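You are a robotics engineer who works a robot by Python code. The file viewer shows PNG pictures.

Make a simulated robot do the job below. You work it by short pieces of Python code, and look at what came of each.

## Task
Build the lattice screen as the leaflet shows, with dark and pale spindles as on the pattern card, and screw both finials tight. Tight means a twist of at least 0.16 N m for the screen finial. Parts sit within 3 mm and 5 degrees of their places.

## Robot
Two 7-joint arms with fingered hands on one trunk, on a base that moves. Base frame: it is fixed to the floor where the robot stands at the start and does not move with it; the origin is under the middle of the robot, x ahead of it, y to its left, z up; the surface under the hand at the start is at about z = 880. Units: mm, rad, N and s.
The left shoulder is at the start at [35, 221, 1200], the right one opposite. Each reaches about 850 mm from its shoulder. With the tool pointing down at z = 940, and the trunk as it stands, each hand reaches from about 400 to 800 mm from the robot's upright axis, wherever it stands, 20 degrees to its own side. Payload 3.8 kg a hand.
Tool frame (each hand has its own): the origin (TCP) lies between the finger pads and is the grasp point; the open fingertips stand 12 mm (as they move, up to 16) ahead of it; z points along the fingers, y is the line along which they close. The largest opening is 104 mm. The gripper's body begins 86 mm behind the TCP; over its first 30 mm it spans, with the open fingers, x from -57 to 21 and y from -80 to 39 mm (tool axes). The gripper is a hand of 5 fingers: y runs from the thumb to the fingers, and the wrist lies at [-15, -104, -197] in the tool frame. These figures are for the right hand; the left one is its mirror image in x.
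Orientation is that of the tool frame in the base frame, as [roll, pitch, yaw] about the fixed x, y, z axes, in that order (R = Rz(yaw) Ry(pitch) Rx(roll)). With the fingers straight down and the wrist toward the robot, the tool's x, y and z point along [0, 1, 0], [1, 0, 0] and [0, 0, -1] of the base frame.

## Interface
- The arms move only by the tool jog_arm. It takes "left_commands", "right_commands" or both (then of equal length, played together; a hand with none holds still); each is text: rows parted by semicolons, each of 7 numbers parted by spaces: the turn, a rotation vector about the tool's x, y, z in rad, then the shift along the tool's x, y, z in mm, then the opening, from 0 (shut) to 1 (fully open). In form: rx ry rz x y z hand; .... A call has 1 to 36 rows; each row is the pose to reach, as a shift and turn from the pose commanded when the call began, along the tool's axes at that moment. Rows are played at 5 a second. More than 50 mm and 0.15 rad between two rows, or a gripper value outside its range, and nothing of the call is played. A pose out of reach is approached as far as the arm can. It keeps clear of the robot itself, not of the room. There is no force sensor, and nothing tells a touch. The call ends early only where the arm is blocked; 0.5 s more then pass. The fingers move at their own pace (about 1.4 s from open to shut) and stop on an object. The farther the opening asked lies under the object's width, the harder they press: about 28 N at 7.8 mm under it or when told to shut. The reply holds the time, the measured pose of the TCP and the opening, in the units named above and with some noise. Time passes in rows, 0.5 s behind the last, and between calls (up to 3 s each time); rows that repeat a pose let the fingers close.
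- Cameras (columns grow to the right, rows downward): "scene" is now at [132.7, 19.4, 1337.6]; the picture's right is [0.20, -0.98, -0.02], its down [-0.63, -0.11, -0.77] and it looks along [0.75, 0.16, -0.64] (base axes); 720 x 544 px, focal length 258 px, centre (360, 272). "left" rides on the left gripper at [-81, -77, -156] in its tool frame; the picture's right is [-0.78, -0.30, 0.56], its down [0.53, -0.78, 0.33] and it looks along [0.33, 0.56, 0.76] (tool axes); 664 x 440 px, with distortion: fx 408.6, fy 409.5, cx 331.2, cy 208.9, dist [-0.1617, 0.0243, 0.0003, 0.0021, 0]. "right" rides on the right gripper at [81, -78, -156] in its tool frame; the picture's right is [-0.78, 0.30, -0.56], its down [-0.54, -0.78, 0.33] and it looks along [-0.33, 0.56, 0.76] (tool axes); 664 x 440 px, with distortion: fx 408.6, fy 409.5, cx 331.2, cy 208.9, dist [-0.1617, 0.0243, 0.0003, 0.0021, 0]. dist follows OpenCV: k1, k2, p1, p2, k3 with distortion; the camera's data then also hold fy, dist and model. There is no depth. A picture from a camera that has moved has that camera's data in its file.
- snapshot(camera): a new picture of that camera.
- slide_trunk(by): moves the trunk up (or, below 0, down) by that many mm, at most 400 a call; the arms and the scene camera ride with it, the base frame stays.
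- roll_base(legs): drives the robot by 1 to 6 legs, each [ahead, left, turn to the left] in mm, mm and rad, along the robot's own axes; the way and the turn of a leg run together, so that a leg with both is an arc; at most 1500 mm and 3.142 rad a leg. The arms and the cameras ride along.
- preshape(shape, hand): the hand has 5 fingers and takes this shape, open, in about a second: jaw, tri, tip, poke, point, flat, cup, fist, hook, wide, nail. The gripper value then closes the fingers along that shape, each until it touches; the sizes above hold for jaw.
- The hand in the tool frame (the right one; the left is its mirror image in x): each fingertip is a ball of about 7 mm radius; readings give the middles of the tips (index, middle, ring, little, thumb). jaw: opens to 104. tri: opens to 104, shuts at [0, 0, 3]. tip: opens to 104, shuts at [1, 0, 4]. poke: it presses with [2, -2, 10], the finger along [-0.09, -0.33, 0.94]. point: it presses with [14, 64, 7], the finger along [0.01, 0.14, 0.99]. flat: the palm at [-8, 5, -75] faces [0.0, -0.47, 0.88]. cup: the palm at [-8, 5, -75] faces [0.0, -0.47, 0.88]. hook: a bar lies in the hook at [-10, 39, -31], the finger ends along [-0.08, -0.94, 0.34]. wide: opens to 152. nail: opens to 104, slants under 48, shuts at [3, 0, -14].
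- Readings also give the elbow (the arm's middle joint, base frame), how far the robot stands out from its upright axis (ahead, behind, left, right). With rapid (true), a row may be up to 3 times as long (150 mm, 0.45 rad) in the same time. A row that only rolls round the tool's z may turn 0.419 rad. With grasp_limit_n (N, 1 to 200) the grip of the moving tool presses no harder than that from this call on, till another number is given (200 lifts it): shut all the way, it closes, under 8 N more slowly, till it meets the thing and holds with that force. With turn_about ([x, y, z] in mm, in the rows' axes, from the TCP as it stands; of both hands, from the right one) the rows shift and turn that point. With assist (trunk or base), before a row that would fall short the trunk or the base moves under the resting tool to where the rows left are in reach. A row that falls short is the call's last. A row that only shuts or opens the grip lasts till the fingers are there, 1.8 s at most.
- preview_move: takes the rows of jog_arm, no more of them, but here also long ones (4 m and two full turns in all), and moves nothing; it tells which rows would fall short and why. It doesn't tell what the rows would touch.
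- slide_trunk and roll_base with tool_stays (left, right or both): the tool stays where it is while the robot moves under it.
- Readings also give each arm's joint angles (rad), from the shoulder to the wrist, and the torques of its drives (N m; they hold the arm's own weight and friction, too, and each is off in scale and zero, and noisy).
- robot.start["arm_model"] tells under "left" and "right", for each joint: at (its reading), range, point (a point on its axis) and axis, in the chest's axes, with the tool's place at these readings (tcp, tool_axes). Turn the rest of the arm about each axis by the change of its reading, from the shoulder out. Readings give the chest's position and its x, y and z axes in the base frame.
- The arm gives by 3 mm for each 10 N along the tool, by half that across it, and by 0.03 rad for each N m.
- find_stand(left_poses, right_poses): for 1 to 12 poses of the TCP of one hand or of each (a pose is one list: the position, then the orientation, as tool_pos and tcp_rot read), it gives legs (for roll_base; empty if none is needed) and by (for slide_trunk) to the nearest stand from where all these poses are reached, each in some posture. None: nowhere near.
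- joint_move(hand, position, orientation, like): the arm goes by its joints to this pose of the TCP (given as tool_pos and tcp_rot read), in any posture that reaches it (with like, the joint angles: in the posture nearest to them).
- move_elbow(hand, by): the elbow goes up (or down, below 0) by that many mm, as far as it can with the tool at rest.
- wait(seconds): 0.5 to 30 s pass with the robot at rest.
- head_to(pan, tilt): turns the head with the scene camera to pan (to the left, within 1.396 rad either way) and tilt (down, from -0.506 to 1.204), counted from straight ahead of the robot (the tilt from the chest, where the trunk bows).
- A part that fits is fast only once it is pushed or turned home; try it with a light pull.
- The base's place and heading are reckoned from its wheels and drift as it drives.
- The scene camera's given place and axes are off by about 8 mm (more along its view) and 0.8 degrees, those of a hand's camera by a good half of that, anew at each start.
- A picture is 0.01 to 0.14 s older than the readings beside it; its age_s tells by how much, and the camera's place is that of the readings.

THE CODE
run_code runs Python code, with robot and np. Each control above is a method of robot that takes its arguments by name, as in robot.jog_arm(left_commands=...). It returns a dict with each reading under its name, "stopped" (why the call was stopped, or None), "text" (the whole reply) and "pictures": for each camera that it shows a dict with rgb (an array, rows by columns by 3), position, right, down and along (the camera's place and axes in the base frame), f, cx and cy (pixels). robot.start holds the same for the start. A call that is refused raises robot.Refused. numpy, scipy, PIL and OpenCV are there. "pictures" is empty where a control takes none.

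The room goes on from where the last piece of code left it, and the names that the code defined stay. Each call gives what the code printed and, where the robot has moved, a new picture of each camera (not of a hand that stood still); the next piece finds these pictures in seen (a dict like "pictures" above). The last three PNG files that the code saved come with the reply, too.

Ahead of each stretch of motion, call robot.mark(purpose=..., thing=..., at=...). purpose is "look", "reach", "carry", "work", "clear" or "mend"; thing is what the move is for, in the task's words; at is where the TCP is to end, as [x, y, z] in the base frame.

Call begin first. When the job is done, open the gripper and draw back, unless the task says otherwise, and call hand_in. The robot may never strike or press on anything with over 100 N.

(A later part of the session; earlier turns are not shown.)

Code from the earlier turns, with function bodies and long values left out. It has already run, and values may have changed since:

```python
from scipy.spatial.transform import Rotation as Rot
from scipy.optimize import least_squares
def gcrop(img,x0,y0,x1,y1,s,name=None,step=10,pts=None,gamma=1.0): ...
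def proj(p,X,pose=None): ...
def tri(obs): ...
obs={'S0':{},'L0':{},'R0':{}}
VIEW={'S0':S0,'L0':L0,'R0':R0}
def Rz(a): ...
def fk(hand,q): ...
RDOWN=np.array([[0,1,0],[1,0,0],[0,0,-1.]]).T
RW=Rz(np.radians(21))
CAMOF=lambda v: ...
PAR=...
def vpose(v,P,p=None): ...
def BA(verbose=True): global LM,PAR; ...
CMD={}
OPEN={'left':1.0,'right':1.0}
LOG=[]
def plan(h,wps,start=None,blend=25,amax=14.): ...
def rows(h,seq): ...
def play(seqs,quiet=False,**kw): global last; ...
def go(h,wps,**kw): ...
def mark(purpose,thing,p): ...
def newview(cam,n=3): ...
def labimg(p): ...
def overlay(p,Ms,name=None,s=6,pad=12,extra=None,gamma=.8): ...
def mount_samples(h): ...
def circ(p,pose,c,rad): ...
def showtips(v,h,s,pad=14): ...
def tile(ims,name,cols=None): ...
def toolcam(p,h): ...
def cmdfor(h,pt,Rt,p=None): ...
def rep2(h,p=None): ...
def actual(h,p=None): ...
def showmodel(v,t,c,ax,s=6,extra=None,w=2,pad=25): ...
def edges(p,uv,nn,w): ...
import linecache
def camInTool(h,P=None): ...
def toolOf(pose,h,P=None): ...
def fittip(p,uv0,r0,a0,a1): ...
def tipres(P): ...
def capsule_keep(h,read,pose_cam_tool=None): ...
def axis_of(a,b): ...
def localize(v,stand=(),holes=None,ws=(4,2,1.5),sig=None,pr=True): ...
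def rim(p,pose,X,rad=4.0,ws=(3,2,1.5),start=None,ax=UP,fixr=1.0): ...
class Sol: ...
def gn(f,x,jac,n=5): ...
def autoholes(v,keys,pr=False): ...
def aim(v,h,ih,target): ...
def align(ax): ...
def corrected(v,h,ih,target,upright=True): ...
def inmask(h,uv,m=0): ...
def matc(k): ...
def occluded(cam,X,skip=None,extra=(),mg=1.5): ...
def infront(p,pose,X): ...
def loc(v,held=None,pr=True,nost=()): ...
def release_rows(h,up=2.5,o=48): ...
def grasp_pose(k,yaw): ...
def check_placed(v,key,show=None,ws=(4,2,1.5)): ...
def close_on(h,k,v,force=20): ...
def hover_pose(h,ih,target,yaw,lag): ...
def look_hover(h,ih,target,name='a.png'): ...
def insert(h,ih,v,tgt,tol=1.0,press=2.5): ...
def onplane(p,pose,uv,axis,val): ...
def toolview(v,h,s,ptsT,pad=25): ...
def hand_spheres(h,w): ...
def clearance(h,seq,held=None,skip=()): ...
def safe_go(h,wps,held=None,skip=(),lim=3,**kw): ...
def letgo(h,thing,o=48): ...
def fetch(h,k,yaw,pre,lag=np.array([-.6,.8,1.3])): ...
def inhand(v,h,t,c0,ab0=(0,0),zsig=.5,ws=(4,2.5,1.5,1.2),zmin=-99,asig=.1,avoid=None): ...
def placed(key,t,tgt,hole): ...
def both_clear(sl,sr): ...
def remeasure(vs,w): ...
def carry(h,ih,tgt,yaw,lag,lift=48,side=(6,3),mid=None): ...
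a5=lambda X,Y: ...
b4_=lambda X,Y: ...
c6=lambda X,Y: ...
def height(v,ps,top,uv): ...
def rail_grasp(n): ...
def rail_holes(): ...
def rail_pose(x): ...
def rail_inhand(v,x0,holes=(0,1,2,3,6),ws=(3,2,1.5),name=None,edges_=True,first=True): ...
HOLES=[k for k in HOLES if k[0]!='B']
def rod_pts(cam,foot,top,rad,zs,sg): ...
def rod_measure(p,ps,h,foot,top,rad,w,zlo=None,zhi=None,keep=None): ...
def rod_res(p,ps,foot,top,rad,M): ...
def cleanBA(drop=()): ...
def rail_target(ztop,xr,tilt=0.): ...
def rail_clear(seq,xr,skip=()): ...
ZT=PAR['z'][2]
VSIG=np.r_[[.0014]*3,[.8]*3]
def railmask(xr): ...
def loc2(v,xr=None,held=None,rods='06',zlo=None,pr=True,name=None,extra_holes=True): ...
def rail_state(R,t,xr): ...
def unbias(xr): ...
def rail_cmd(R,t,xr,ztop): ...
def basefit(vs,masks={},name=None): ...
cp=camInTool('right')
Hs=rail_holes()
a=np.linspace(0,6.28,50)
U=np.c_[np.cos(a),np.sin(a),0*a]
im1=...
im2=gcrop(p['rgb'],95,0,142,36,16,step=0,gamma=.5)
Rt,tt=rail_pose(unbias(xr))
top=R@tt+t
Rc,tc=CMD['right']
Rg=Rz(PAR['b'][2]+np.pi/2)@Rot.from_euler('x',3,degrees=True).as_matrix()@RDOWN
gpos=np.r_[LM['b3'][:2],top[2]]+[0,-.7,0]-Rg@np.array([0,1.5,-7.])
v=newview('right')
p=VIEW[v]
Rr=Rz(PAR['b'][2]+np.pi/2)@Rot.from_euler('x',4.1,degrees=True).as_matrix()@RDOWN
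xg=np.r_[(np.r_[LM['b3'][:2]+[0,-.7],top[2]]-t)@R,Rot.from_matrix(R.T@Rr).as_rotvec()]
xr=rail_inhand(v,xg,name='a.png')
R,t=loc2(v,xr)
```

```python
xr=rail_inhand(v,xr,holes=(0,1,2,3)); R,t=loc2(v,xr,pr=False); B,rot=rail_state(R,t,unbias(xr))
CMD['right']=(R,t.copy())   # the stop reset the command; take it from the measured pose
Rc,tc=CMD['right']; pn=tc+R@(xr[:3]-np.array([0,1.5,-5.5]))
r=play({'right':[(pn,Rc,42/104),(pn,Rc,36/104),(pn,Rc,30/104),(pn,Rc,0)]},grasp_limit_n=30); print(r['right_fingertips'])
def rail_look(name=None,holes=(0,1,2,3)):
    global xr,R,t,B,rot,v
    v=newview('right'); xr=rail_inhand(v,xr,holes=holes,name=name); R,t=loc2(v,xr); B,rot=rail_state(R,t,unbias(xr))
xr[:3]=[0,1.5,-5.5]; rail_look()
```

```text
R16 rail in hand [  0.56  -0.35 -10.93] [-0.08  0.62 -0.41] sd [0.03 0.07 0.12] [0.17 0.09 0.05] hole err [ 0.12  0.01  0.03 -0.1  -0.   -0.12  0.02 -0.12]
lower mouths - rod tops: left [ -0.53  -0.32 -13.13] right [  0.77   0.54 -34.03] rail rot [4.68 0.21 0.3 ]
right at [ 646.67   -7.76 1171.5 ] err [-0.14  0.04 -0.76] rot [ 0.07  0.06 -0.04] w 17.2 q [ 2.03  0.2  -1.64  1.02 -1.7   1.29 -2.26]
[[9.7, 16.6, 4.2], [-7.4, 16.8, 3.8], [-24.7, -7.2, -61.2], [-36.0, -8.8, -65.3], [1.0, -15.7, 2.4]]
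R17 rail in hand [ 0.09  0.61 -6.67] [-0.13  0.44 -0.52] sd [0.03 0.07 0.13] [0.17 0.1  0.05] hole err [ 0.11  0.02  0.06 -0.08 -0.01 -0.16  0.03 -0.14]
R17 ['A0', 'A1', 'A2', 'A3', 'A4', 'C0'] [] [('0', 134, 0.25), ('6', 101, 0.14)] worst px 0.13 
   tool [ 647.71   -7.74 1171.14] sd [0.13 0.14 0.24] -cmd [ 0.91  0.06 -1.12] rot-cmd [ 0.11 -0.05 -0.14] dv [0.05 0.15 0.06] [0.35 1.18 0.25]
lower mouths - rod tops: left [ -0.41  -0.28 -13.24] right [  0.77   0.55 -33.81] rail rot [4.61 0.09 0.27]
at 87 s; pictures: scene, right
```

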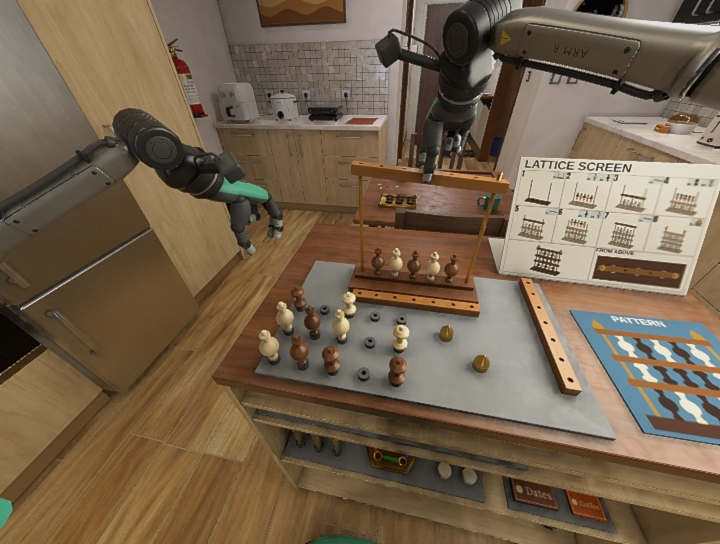

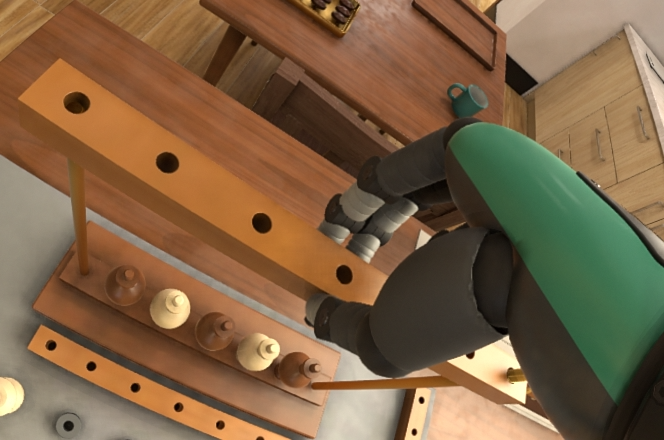

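```python
def rail_cmd2(zl,tilt,dl=(0,0),dr=0.):
    """command that puts the left lower mouth at rod top + zl, with this tilt (left end high), from the last look"""
    Rt,tt=rail_pose(unbias(xr)); Rr=Rz(PAR['b'][2]+np.pi/2+(dr-dl[0])/256)@Rot.from_euler('x',tilt,degrees=True).as_matrix()@RDOWN
    Rn=Rr@Rt.T; tn=LM['t0']+[dl[0],dl[1],zl]-Rn@(Rt@(rail_holes()[0]+[0,0,20])+tt); Rc,tc=CMD['right']
    return tc+(tn-t),Rn@R.T@Rc
pc,Rc=rail_cmd2(-11.5,2.0,(0,-.1))
r=go('right',[(pc,Rc,None,4)])
rail_look()
```

```text
right at [ 648.41   -7.14 1173.3 ] err [ 1.81  0.21 -6.56] rot [0.27 0.39 0.17] w 15.7 q [ 2.04  0.17 -1.65  0.99 -1.7   1.31 -2.28]
R18 rail in hand [-0.07  0.13 -5.06] [-0.11  2.95 -0.6 ] sd [0.03 0.06 0.12] [0.17 0.09 0.05] hole err [ 0.07  0.03  0.06 -0.09 -0.01 -0.15  0.04 -0.14]
R18 ['A0', 'A1', 'A2', 'A3', 'A4', 'C0', 'C1'] [] [('0', 132, 0.16), ('6', 99, 0.15)] worst px 0.14 
   tool [ 648.08   -7.99 1173.02] sd [0.14 0.13 0.22] -cmd [ 1.48 -0.63 -6.84] rot-cmd [0.22 0.02 0.08] dv [0.05 0.05 0.03] [-0.54  1.56  0.77]
lower mouths - rod tops: left [ -0.58  -0.34 -12.93] right [  0.69   0.5  -33.56] rail rot [4.62 0.09 0.29]
at 88 s; pictures: scene
```

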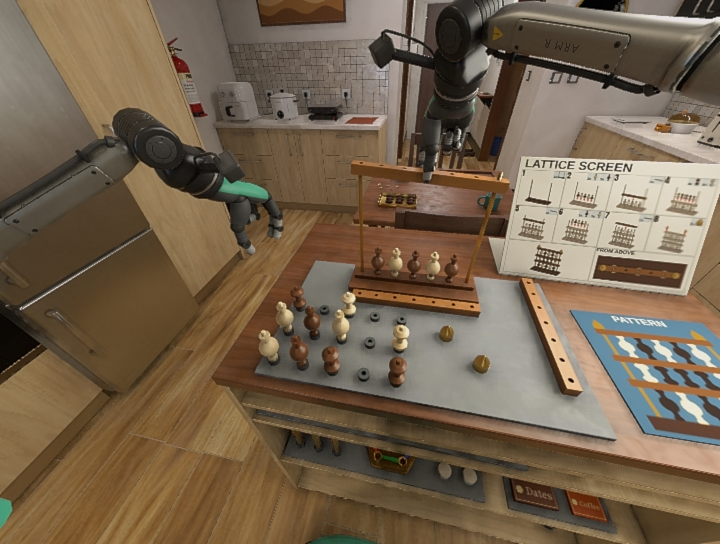

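```python
for c_,r_ in LOG[-4:]: print(r_['right_joint torques'],r_['right_grip_width'],r_['right_fingertips'][:2],r_['right_fingertips'][4])
vv=newview('right',8); ims=[]
for v_ in (vv,'R16'):
    p=VIEW[v_]; cp=camInTool('right'); x_=rail_inhand(v_,xr if v_==vv else np.r_[.56,-.35,-10.9,0,.01,-.007],holes=(0,1,2,3)); Rt,tt=rail_pose(x_)
    R_,t_=toolOf(vpose('R18' if v_==vv else v_,PAR),'right')
    top=(LM['t0']+3.2*U-t_)@R_
    ims.append(overlay(p,[dict(uv=proj(p,(Hs[0]+4.75*U)@Rt.T+tt,cp),m=proj(p,top,cp))],None,20,6,gamma=.45))
tile(ims,'a.png')
tile([gcrop(VIEW[vv]['rgb'],55,85,100,125,20,step=0,gamma=.45),gcrop(VIEW[vv]['rgb'],490,350,540,400,16,step=0,gamma=.7)],'b.png')
```

```text
[18.61, 1.83, 7.64, -2.05, -0.4, -0.5, 0.0] 43.0 [[9.0, 30.5, 4.0], [-8.9, 30.4, 4.5]] [-0.6, -30.5, 2.9]
[24.14, 1.28, 8.92, -2.44, -0.75, -0.7, 0.04] 42.6 [[9.2, 28.5, 4.3], [-8.6, 28.7, 3.8]] [-0.6, -30.5, 2.9]
[23.95, 1.79, 9.25, -1.5, -0.44, -0.51, -0.02] 17.2 [[9.7, 16.6, 4.2], [-7.4, 16.8, 3.8]] [1.0, -15.7, 2.4]
[35.66, 4.18, 13.02, -3.85, -1.76, -1.67, 0.13] 15.7 [[9.7, 16.6, 4.2], [-7.4, 16.8, 3.8]] [0.8, -16.0, 2.8]
R19 rail in hand [-0.07  0.13 -5.07] [-0.1   2.95 -0.6 ] sd [0.03 0.06 0.12] [0.16 0.09 0.05] hole err [ 0.07  0.03  0.06 -0.09 -0.   -0.15  0.03 -0.13]
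R16 rail in hand [  0.56  -0.35 -10.93] [-0.08  0.62 -0.41] sd [0.03 0.07 0.12] [0.17 0.09 0.05] hole err [ 0.12  0.01  0.03 -0.1  -0.   -0.12  0.02 -0.12]
at 88 s; pictures: a.png, b.png
```

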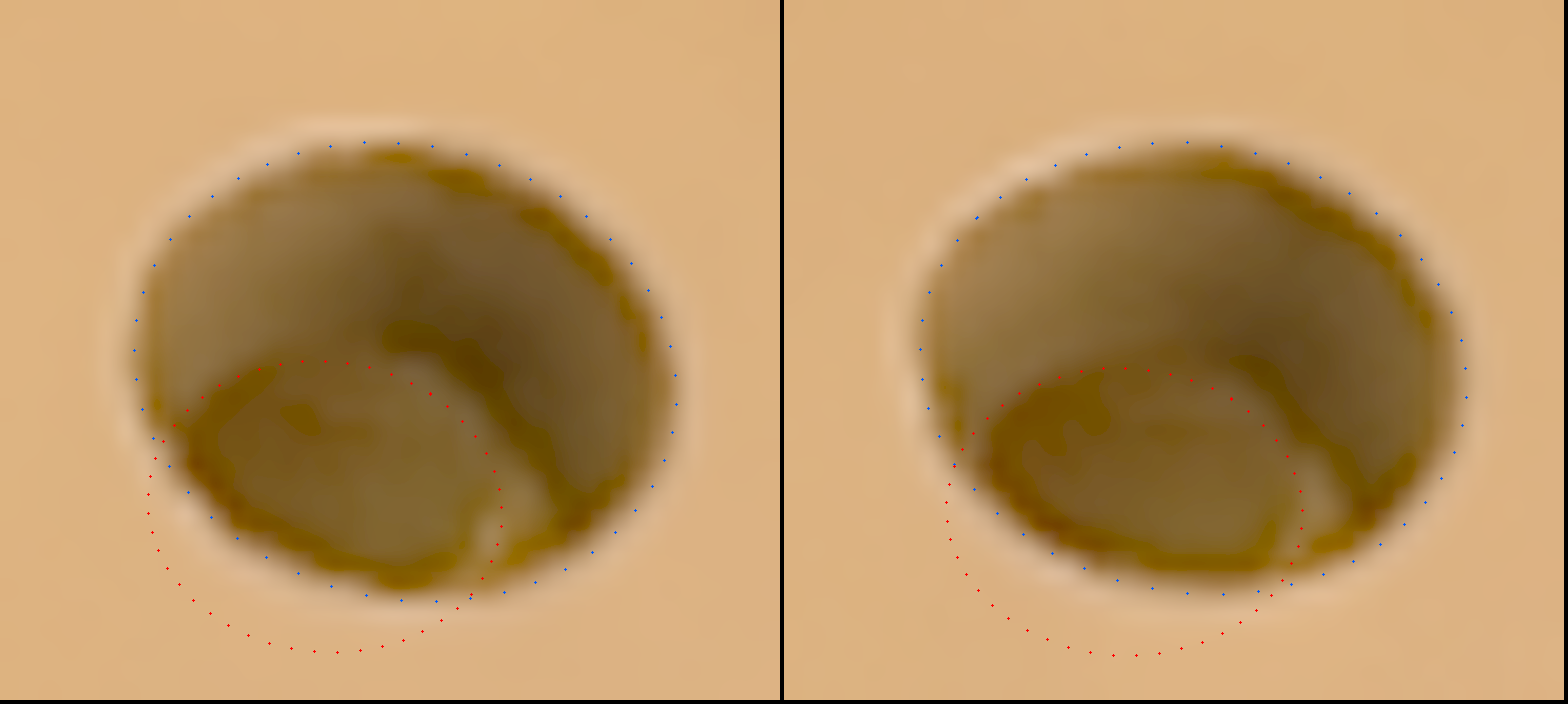

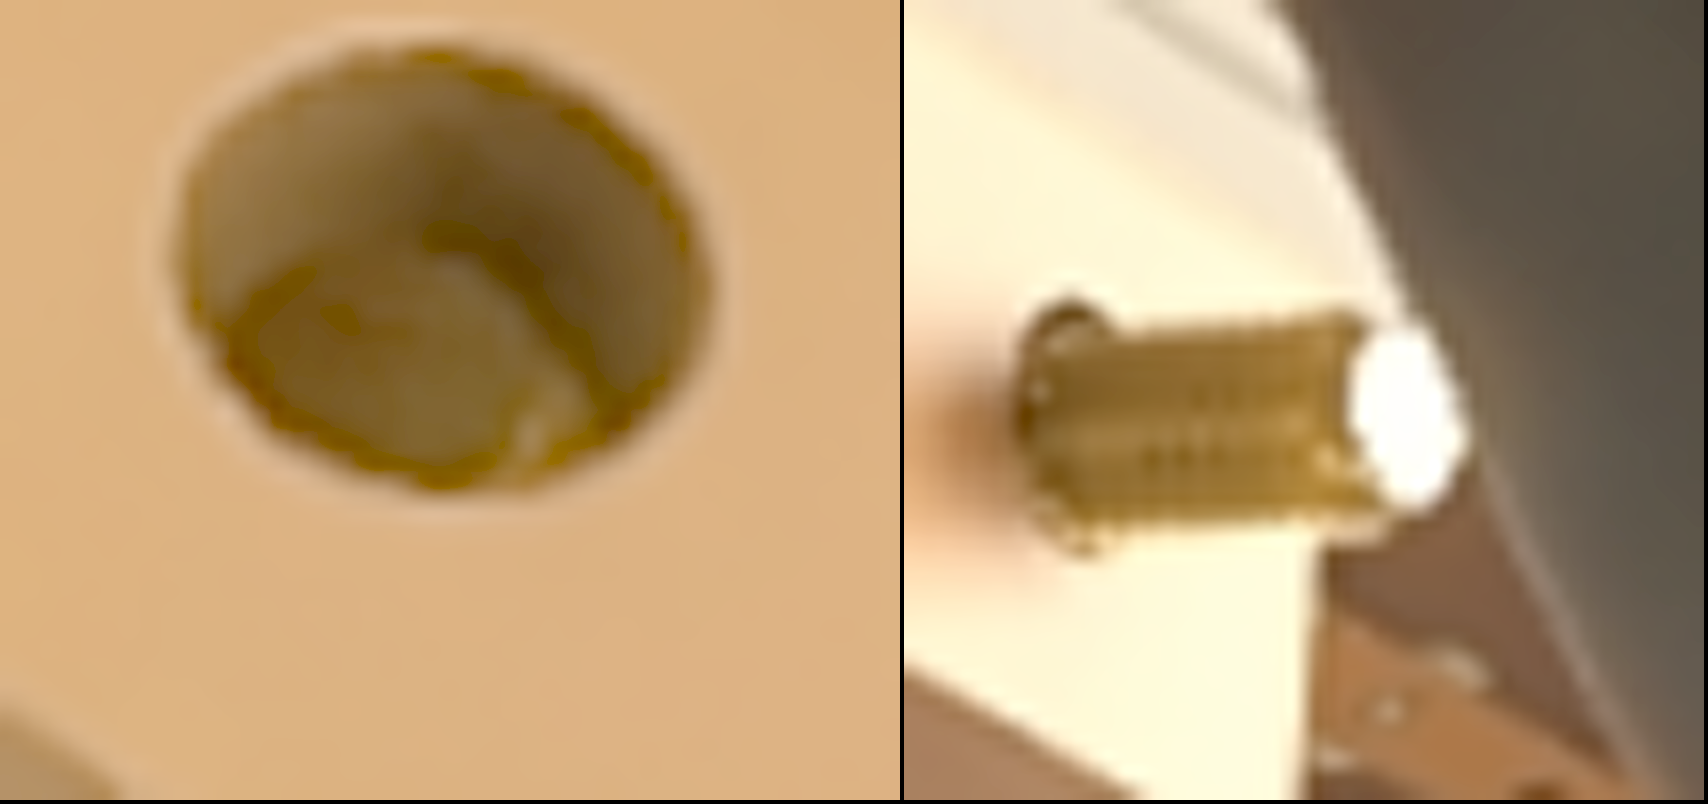

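```python
Rc,tc=CMD['right']
seq=[(tc+np.array(d),Rc,0) for d in ([0.2,0,-2.5],[.4,0,-5],[.8,0,-6.3],[1.4,0,-6.8],[2.0,0,-7.0],[2.4,0,-7.0])]
r=play({'right':seq}); print(r['right_joint torques'])
rail_look()
```

```text
right at [ 648.54   -6.23 1173.  ] err [-0.45  1.12  0.14] rot [0.39 0.05 0.05] w 15.7 q [ 2.03  0.17 -1.65  0.99 -1.71  1.31 -2.28]
[26.45, 0.3, 9.63, -2.71, -0.93, -1.32, 0.05]
R20 rail in hand [-0.3  -0.24 -5.6 ] [ 0.31  2.79 -0.67] sd [0.03 0.06 0.12] [0.17 0.09 0.05] hole err [ 0.09  0.03  0.02 -0.11  0.03 -0.09  0.01 -0.15]
R20 ['A0', 'A1', 'A2', 'A3', 'A4', 'C0', 'C1'] [] [('0', 131, 0.16), ('6', 105, 0.27)] worst px 0.17 
   tool [ 648.47   -7.66 1172.25] sd [0.13 0.13 0.23] -cmd [-0.53 -0.31 -0.61] rot-cmd [ 0.4  -0.28  0.02] dv [0.07 0.1  0.07] [0.57 2.06 0.04]
lower mouths - rod tops: left [ -0.66  -0.27 -13.11] right [  0.68   0.57 -33.84] rail rot [4.65 0.2  0.31]
at 90 s; pictures: scene
```

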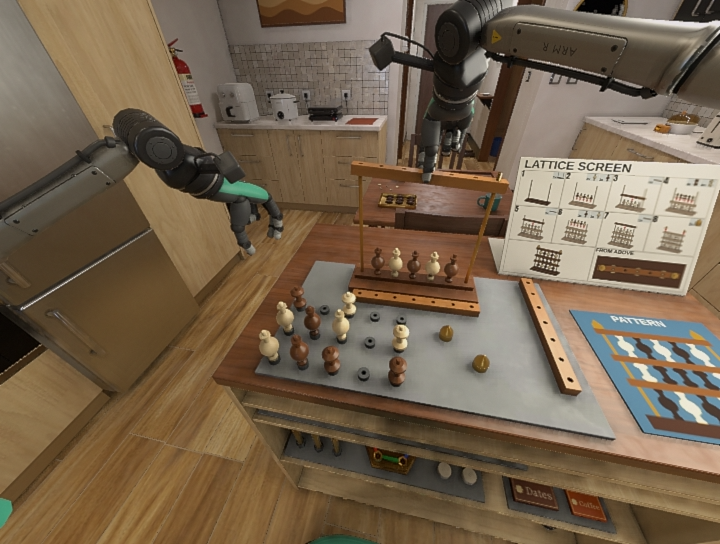

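```python
def wrench(r_,tq0,h='right'):
    R_,t_,pts,ax=fk(h,r_[h+'_joint angles']); Ca_=np.array(r_['chest axes']); J=np.c_[np.cross(ax,t_-pts)/1000,ax]
    sg=np.array([.7,.7,.4,.4,.15,.12,.04]); A=np.r_[J/sg[:,None],np.diag([1/20]*3+[1/.3]*3)]; w=np.linalg.lstsq(A,np.r_[(np.array(r_[h+'_joint torques'])-tq0)/sg,np.zeros(6)],rcond=None)[0]
    M=RW.T@Ca_.T; sd=np.sqrt(np.diag(np.linalg.inv(A.T@A)))
    print('hand exerts F',M@w[:3],'M',M@w[3:],'sd',sd)
tq0=np.array([23.3,1.7,8.8,-2.2,-.7,-.6,.04])
for c_,r_ in LOG[-3:]: wrench(r_,tq0)
vL=newview('left'); loc(vL,pr=False)
for v_ in ('R16','R17','R18'): basefit([v_],{v_:railmask(xr)})
basefit(['R20',vL],{'R20':railmask(xr)})
check_placed(vL,(0,1)); check_placed('L24',(0,1));
tile([gcrop(VIEW[v_]['rgb'],425,0,600,170,5,step=0) for v_ in ('L24',vL)],'a.png')
```

```text
hand exerts F [-2.22 -0.08  0.92] M [ 0.04 -0.06  0.07] sd [1.32 0.97 0.93 0.19 0.27 0.13]
hand exerts F [-1.7  -1.69 17.63] M [ 0.01 -0.12  0.01] sd [1.31 0.96 0.94 0.19 0.27 0.13]
hand exerts F [1.75 1.99 3.77] M [-0.18  0.03  0.01] sd [1.32 0.96 0.94 0.19 0.27 0.13]
['R16'] base shift [0.47 1.14] turn -0.34 lean [-0.02 -0.13] sd [0.46 0.98] [0.36 0.11 0.11] [(array([-0.  ,  0.03, -0.06]), array([0.29, 0.61, 0.63]))]
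['R17'] base shift [0.83 1.85] turn -0.53 lean [ 0.08 -0.12] sd [0.45 1.  ] [0.37 0.11 0.11] [(array([-0.03,  0.1 , -0.  ]), array([0.5 , 0.46, 0.58]))]
['R18'] base shift [0.77 1.14] turn -0.37 lean [ 0.03 -0.08] sd [0.47 0.85] [0.34 0.11 0.1 ] [(array([-0.03, -0.01, -0.01]), array([-0.24,  0.9 ,  1.09]))]
['R20', 'L25'] base shift [0.42 0.33] turn 0.02 lean [ 0.06 -0.01] sd [0.16 0.16] [0.06 0.1  0.09] [(array([-0.06,  0.05, -0.03]), array([0.54, 0.93, 0.59])), (array([-0.02, -0.03,  0.02]), array([-0.45,  0.39,  0.16]))]
(0, 1) foot off [ 0.31  0.19 -0.14] lean [-0.2   0.01] top off [0.04 0.21] n 175
(0, 1) foot off [ 0.53 -0.03 -0.09] lean [ 0.56 -0.17] top off [ 1.3  -0.27] n 172
at 90 s; pictures: a.png
```

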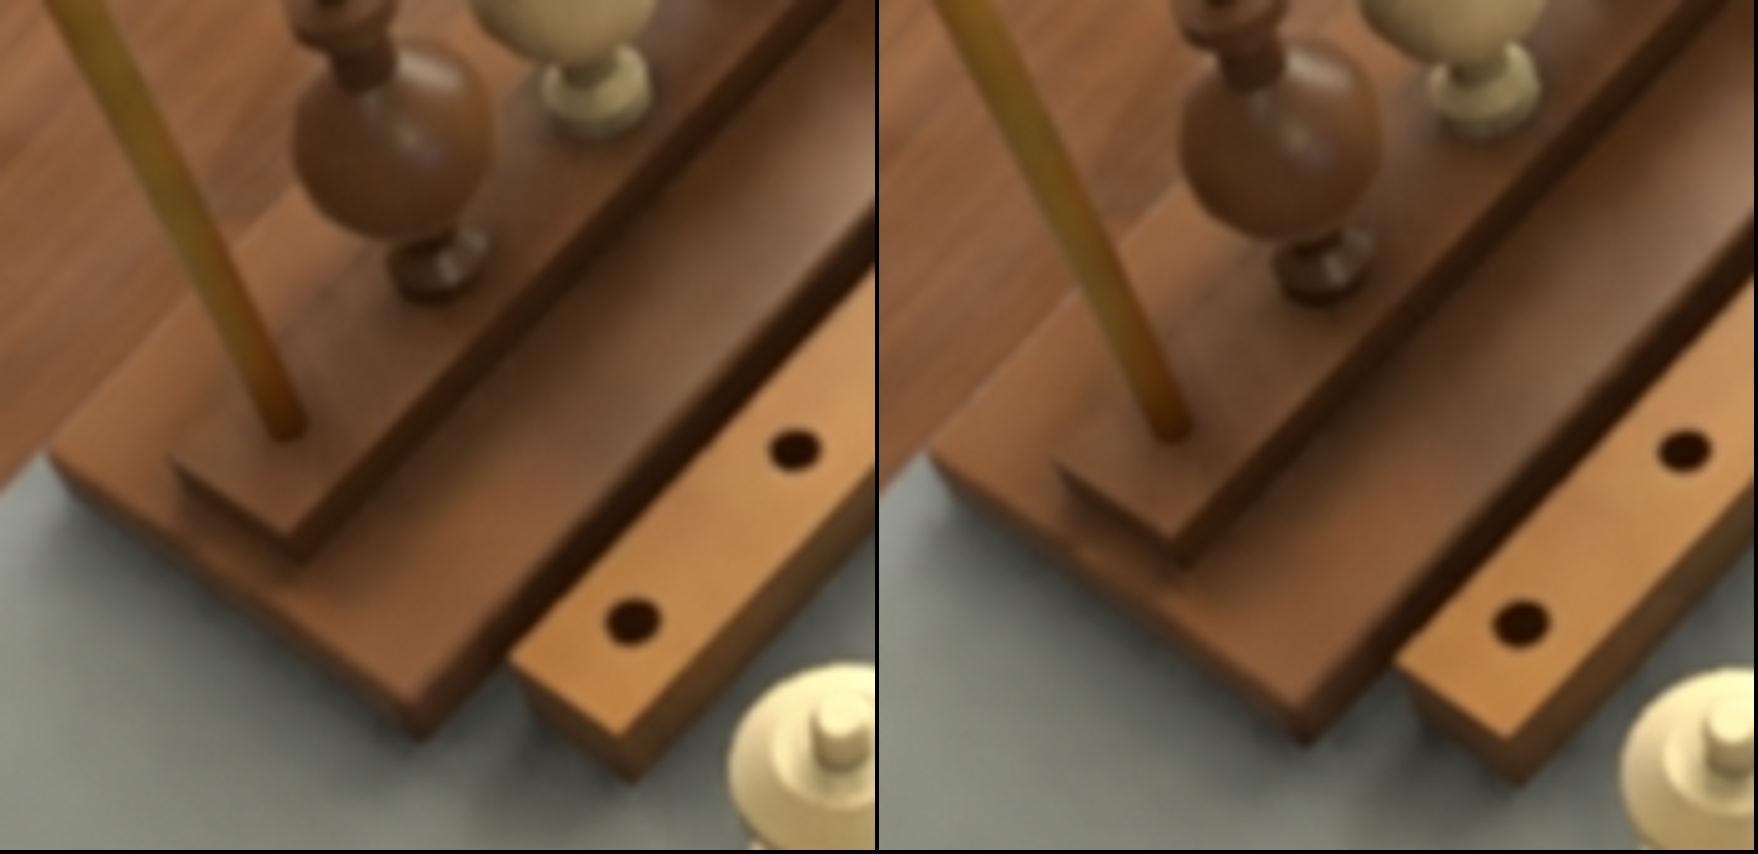

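```python
Rc,tc=CMD['right']
seq=[(tc+np.array(d),Rc,0) for d in ([0.5,-.2,-.8],[1.0,-.3,-1.5],[1.4,-.3,-2.1],[1.6,-.3,-2.6])]
r=play({'right':seq}); wrench(r,tq0)
rail_look()
```

```text
right at [ 650.55   -7.43 1173.1 ] err [-0.05  0.23  2.84] rot [0.16 0.05 0.11] w 16.1 q [ 2.03  0.15 -1.65  0.96 -1.71  1.31 -2.29]
hand exerts F [ 2.5   0.33 -0.65] M [ 0. -0. -0.] sd [1.32 0.96 0.95 0.19 0.27 0.13]
R21 rail in hand [-0.12 -0.32 -6.  ] [ 0.59  2.96 -0.66] sd [0.03 0.06 0.12] [0.17 0.09 0.05] hole err [ 0.1   0.02  0.03 -0.12  0.   -0.08  0.01 -0.14]
R21 ['A0', 'A1', 'A2', 'A3', 'A4', 'C0', 'C1'] [] [('0', 134, 0.32), ('6', 74, 1.23)] worst px 0.25 
   tool [ 650.43   -7.07 1171.97] sd [0.31 0.2  0.26] -cmd [-0.17  0.58  1.71] rot-cmd [ 0.03 -0.24  0.01] dv [ 0.24  0.15 -0.  ] [-1.83  1.86  0.35]
lower mouths - rod tops: left [  1.17   0.49 -13.43] right [  2.4    1.26 -33.27] rail rot [4.45 0.52 0.3 ]
at 91 s; pictures: scene
```

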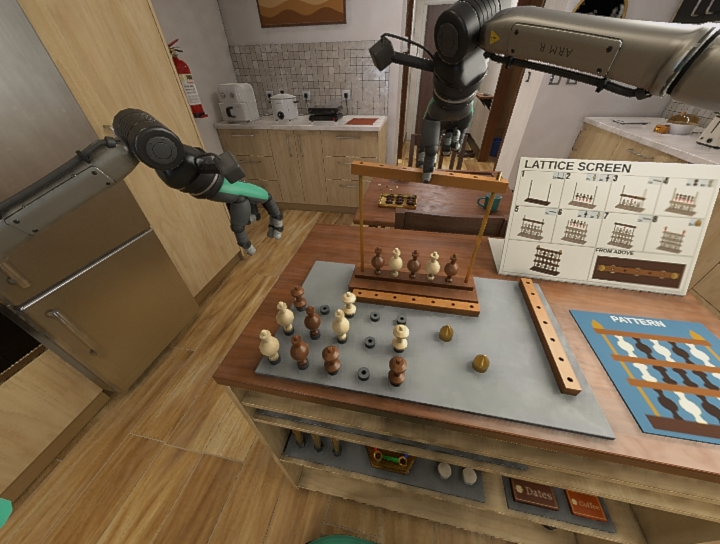

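```python
Rc,tc=CMD['right']; t1=tc+[-2.4,0,1.0]
mark('mend','first rail',[647,-123,1160])
r=play({'right':[(tc+[-1.2,0,.5],Rc,0),(t1,Rc,0),(t1,Rc,26/104),(t1,Rc,44/104)]},quiet=True)
Rg=Rz(PAR['b'][2]+np.pi/2)@Rot.from_euler('x',3.5,degrees=True).as_matrix()@RDOWN
gp=np.array([LM['b6'][0]-.5,-123.5,1168.6-9+.5])
r=go('right',[(gp,Rg,44,25)])
v=newview('right'); vE=v
R,t=toolOf(vpose(v,PAR),'right'); print(t); print(r['right_joint torques']); tqE=np.array(r['right_joint torques'])
s_=newview('scene',4); gcrop(VIEW[s_]['rgb'],340,110,540,230,7,'a.png',step=0,gamma=.8)
```

```text
right at [ 646.93 -123.44 1159.3 ] err [-0.42  0.06 -0.8 ] rot [-0.    0.38  0.32] w 43.4 q [ 2.01  0.52 -1.64  1.25 -1.71  1.25 -2.37]
[ 647.85 -124.68 1159.61]
[22.91, -0.74, 9.58, -2.18, -0.62, -0.54, 0.03]
at 95 s; pictures: scene, right, a.png
```

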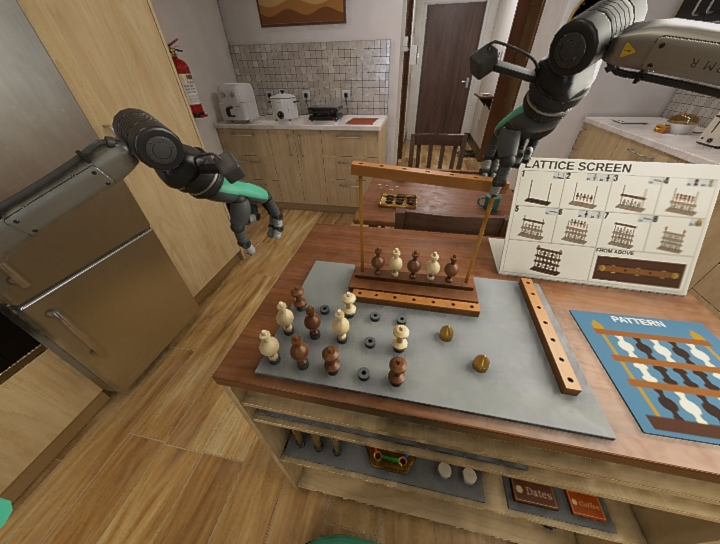

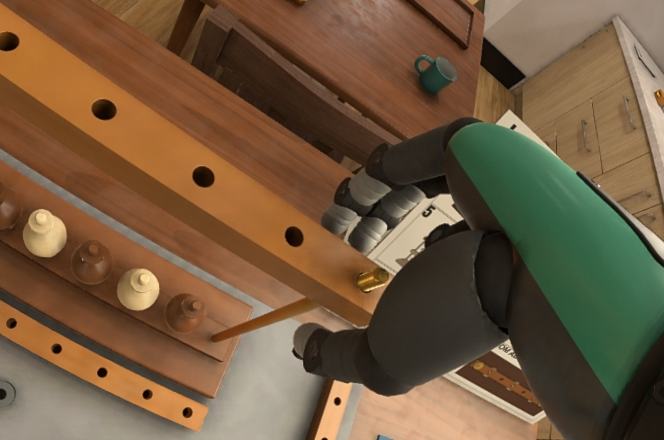

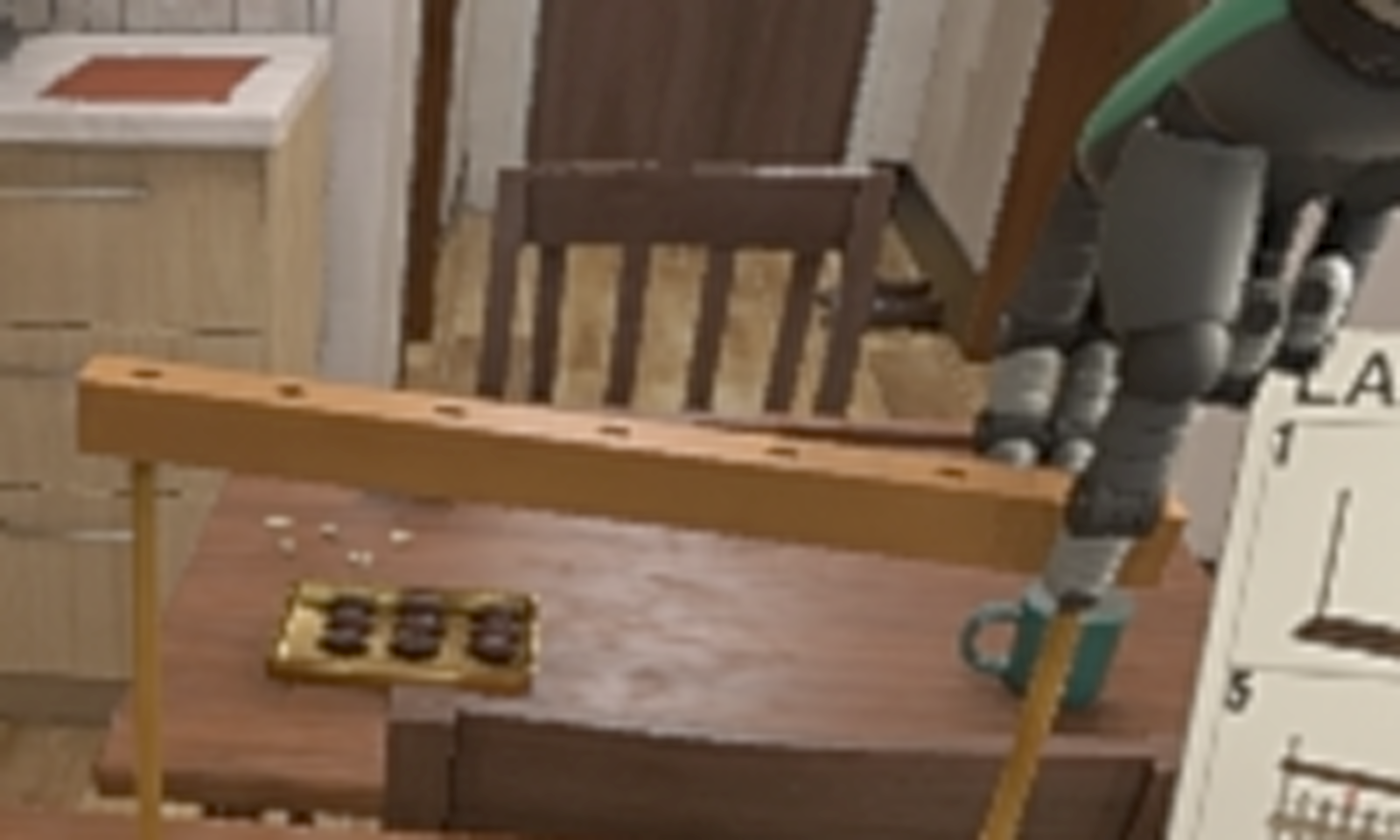

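```python
s55=None
for n_ in range(45,60):
    s__=''.join(linecache.getlines('code%d'%n_))
    if 'def rail_inhand' in s__: s55=s__
f_=s55[s55.index('def rail_inhand'):s55.index("R,t=toolOf(vpose('R10'")]
f_=f_.replace("xs_=np.r_[np.arange(12,L2-2,3.),np.arange(-L2+3,-L2+25,3.)]","xs_=np.arange(-L2+3,L2-2,3.)").replace("off,g=edges(p,uv,nn,w); k=(g>1.5)&","off,g=edges(p,uv,nn,w); k=(g>1.5)&infront(p,cp,E0@R.T+t)&")
exec(f_,globals())
Rr=Rz(PAR['b'][2]+np.pi/2)@Rot.from_euler('x',4.55,degrees=True).as_matrix()@RDOWN
xg=np.r_[(np.r_[LM['b3'][:2]+[0,-1.4],1177.9]-t)@R,Rot.from_matrix(R.T@Rr).as_rotvec()]
xr=rail_inhand(vE,xg,holes=(3,4,5),name='a.png'); R,t=loc2(vE,xr); B,rot=rail_state(R,t,unbias(xr))
Rt,tt=rail_pose(xr); print('hole 6 in tool',Rt@Hs[6]+tt)
gcrop(VIEW[vE]['rgb'],270,250,400,330,12,'b.png',gamma=.7,step=0)
```

```text
R22 rail in hand [117.82   1.56 -11.02] [ 0.19  0.9  -0.  ] sd [0.04 0.11 0.19] [0.16 0.2  0.12] hole err [ 0.19  0.08 -0.03 -0.19 -0.02 -0.14]
R22 ['A2', 'A3', 'A4', 'A5', 'A6', 'C0', 'C1'] [] [('6', 120, 0.12)] worst px 8.58 
   tool [ 647.34 -125.6  1158.64] sd [0.21 0.2  0.28] -cmd [-0.01 -2.1  -1.46] rot-cmd [0.11 0.3  0.12] dv [-0.06 -0.02  0.12] [0.25 1.01 0.78]
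lower mouths - rod tops: left [  0.61  -0.86 -14.21] right [  1.04  -0.07 -34.33] rail rot [4.51 0.14 0.1 ]
hole 6 in tool [-10.09   1.55  -9.  ]
at 95 s; pictures: a.png, b.png
```

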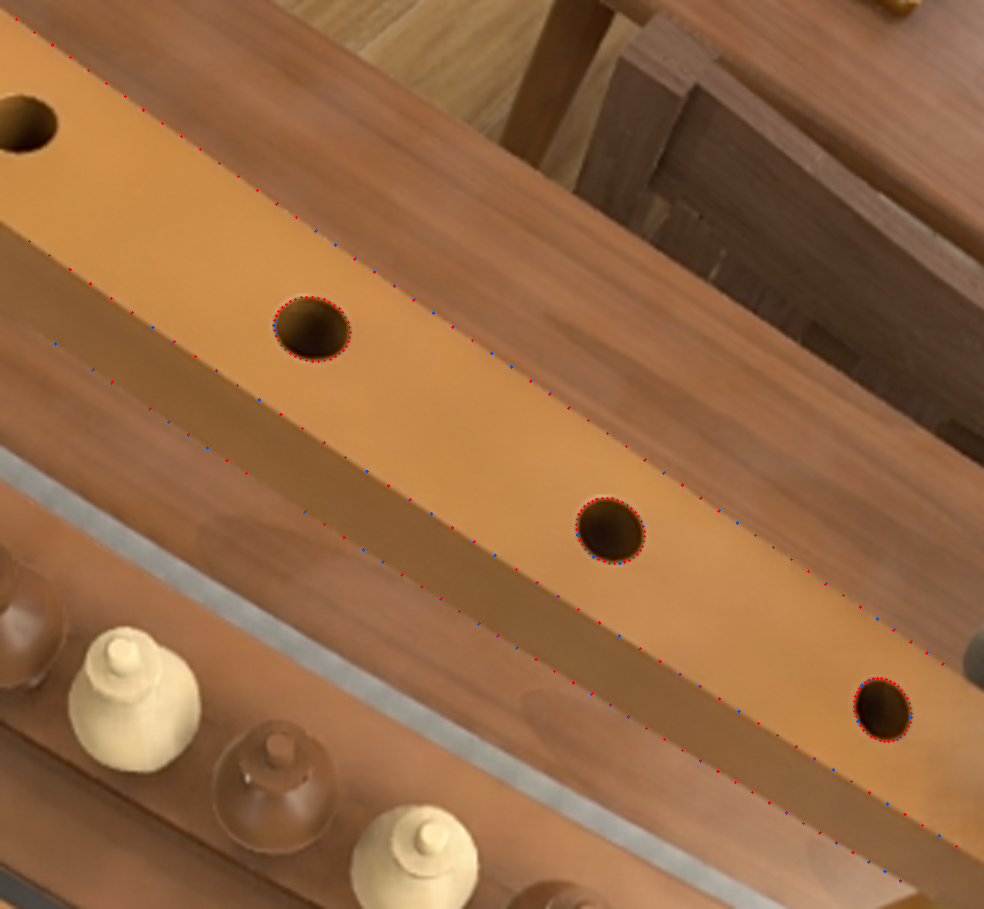

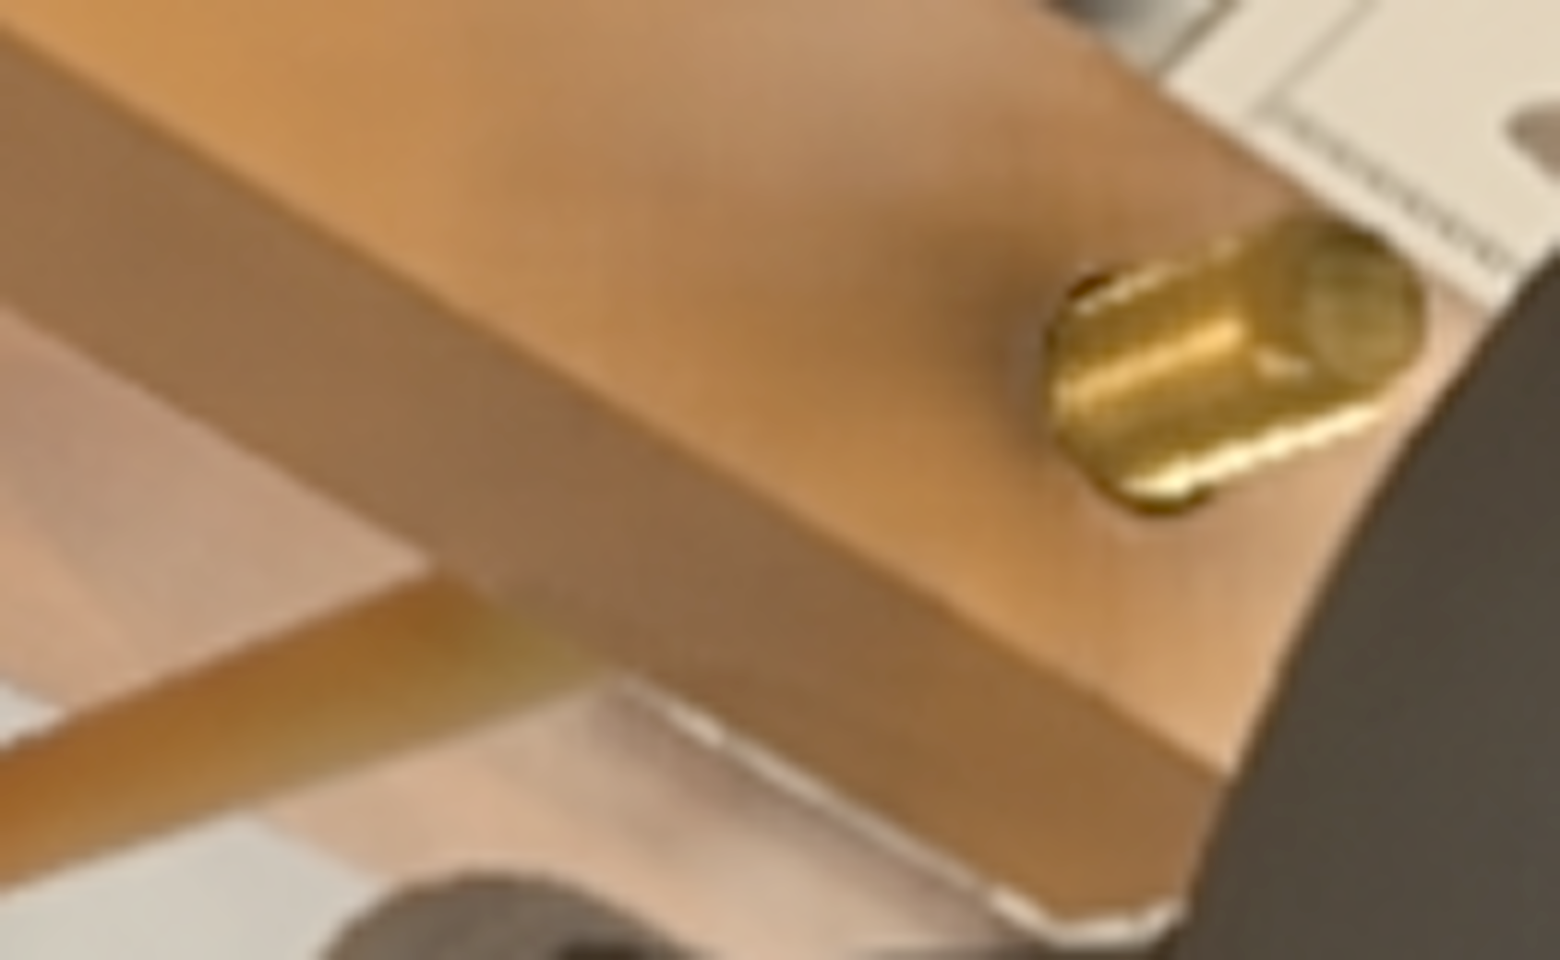

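```python
HOLES=[k for k in HOLES if k!='C0']
Rc,tc=CMD['right']
r=play({'right':[(tc,Rc,34/104),(tc,Rc,0)]},grasp_limit_n=30,quiet=True); wrench(r,tqE)
def about_left(dz):
    Q=Rot.from_euler('x',-dz/246).as_matrix(); pv=LM['t0']+[0,0,-13]
    return (pv+Q@(tc-pv),Q@Rc,0)
r=play({'right':[about_left(d) for d in (1.5,3,4.5,6)]}); wrench(r,tqE)
v=newview('right'); xr=rail_inhand(v,xr,holes=(3,4,5)); R,t=loc2(v,xr,rods=''); B,rot=rail_state(R,t,unbias(xr))
gcrop(VIEW[v]['rgb'],270,230,420,330,9,'b.png',gamma=.7,step=0)
```

```text
hand exerts F [-0.27  0.53 -1.09] M [-0.08  0.05 -0.02] sd [1.35 0.89 0.89 0.18 0.27 0.13]
right at [ 647.3  -125.83 1160.4 ] err [-0.05 -2.2  -5.67] rot [ 0.25  0.61 -0.14] w 19.2 q [ 2.02  0.51 -1.65  1.23 -1.71  1.27 -2.37]
hand exerts F [-2.01  0.92 10.77] M [-0.16 -0.07  0.  ] sd [1.34 0.89 0.9  0.18 0.27 0.13]
R23 rail in hand [117.76  -0.3  -12.  ] [ 0.11  1.91 -0.57] sd [0.04 0.11 0.2 ] [0.17 0.19 0.11] hole err [ 0.15  0.06 -0.01 -0.13 -0.01 -0.19]
R23 ['A3', 'A4', 'A5', 'A6', 'C1'] [] [] worst px 0.05 
   tool [ 649.   -125.19 1160.57] sd [0.28 0.27 0.27] -cmd [ 1.64 -1.56 -5.5 ] rot-cmd [ 0.33  0.39 -0.13] dv [0.04 0.06 0.02] [ 0.32 -0.23  0.18]
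lower mouths - rod tops: left [  0.23  -0.23 -14.07] right [  2.08   0.51 -33.45] rail rot [4.35 0.13 0.42]
at 98 s; pictures: scene, right, b.png
```

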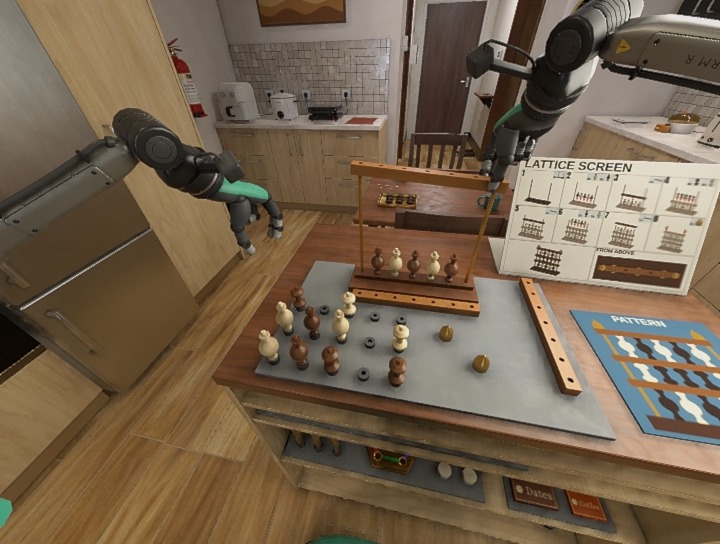

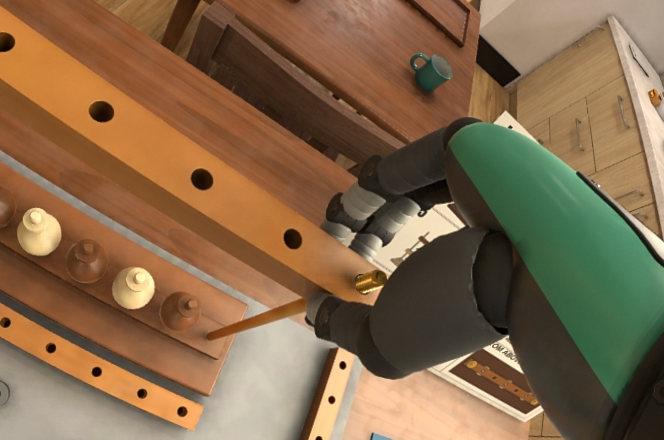

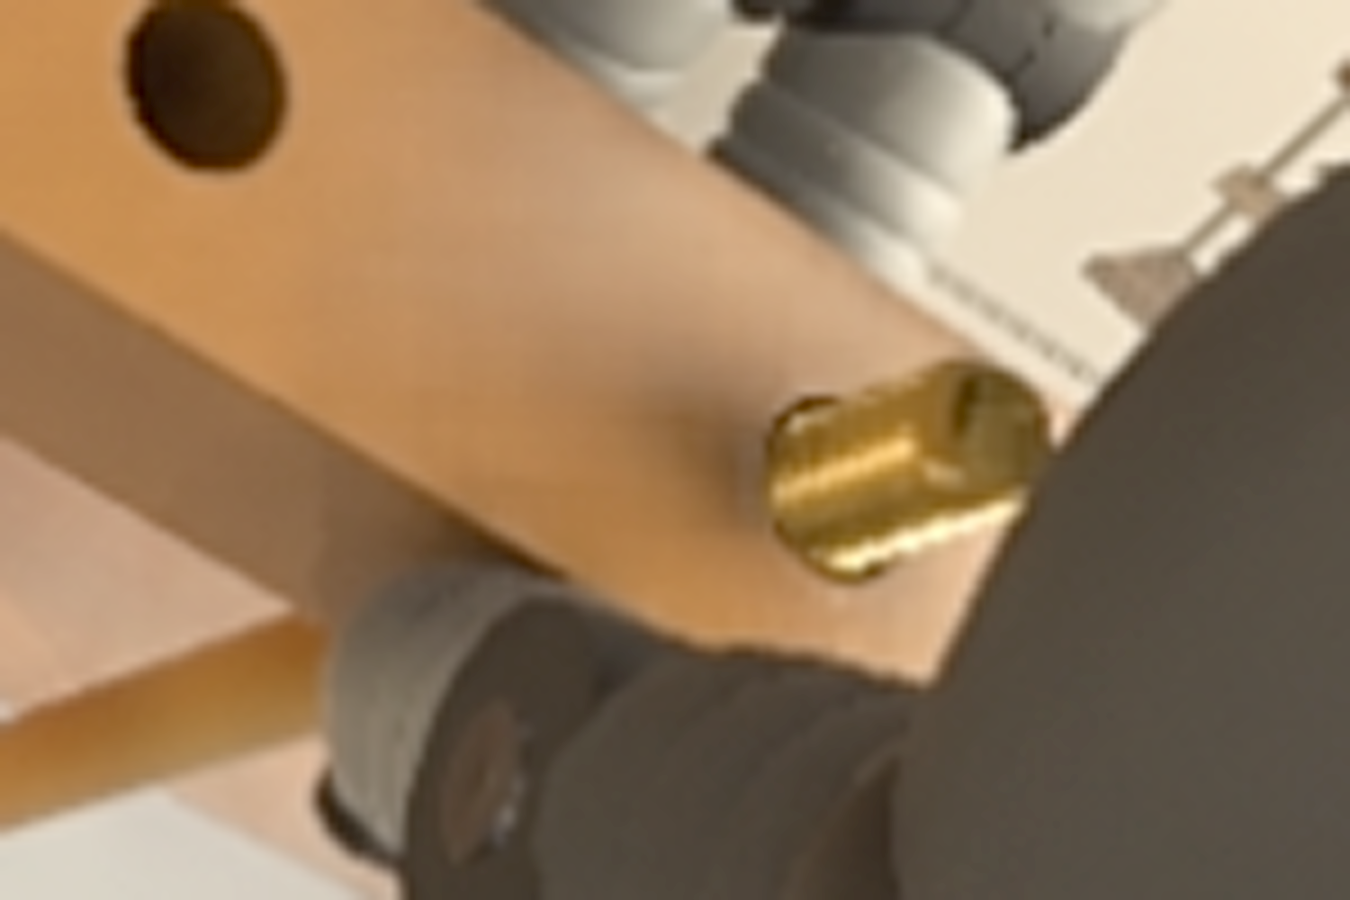

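```python
TCE,RCE=tc.copy(),Rc.copy()
Rp=Rz(np.radians(-15))@Rot.from_euler('y',-25,degrees=True).as_matrix()@RDOWN; print(Rp[:,2])
thumb=np.array([0,-8,3.]); pp=np.array([611,-137,908.5+7.5])-Rp@thumb
print(pp)
sl=plan('left',[([540,70,1045],Rp,20,42),([572,-115,990],None,0,38),(pp+[0,0,22],None,None,25),(pp+[0,0,4],None,None,8)])
sr=[about_left(d) for d in (4,2,.5)]
clearance('left',sl); both_clear(sl,sr)
pv=robot.preview_move(left_commands=rows('left',sl))['text']; print(len(sl),pv)
```

```text
[ 0.41 -0.11 -0.91]
[ 616.78 -138.55  922.1 ]
clear [('b6', -1.1), ((0, 5), 8.1), ((0, 4), 34.6), ((0, 3), 64.1)]
hands apart [253. 242. 225. 210. 201. 195. 182. 156. 131. 107.  90.  85.  85.  91. 100. 107. 115. 121.]
18 every row is in reach
left fingertips at the last pose, as now bent (base frame): [[758.0, -58.0, 935.0], [756.0, -40.0, 935.0], [695.0, -30.0, 974.0], [690.0, -20.0, 979.0], [699.0, -55.0, 910.0]]
at 98 s; pictures: scene
```

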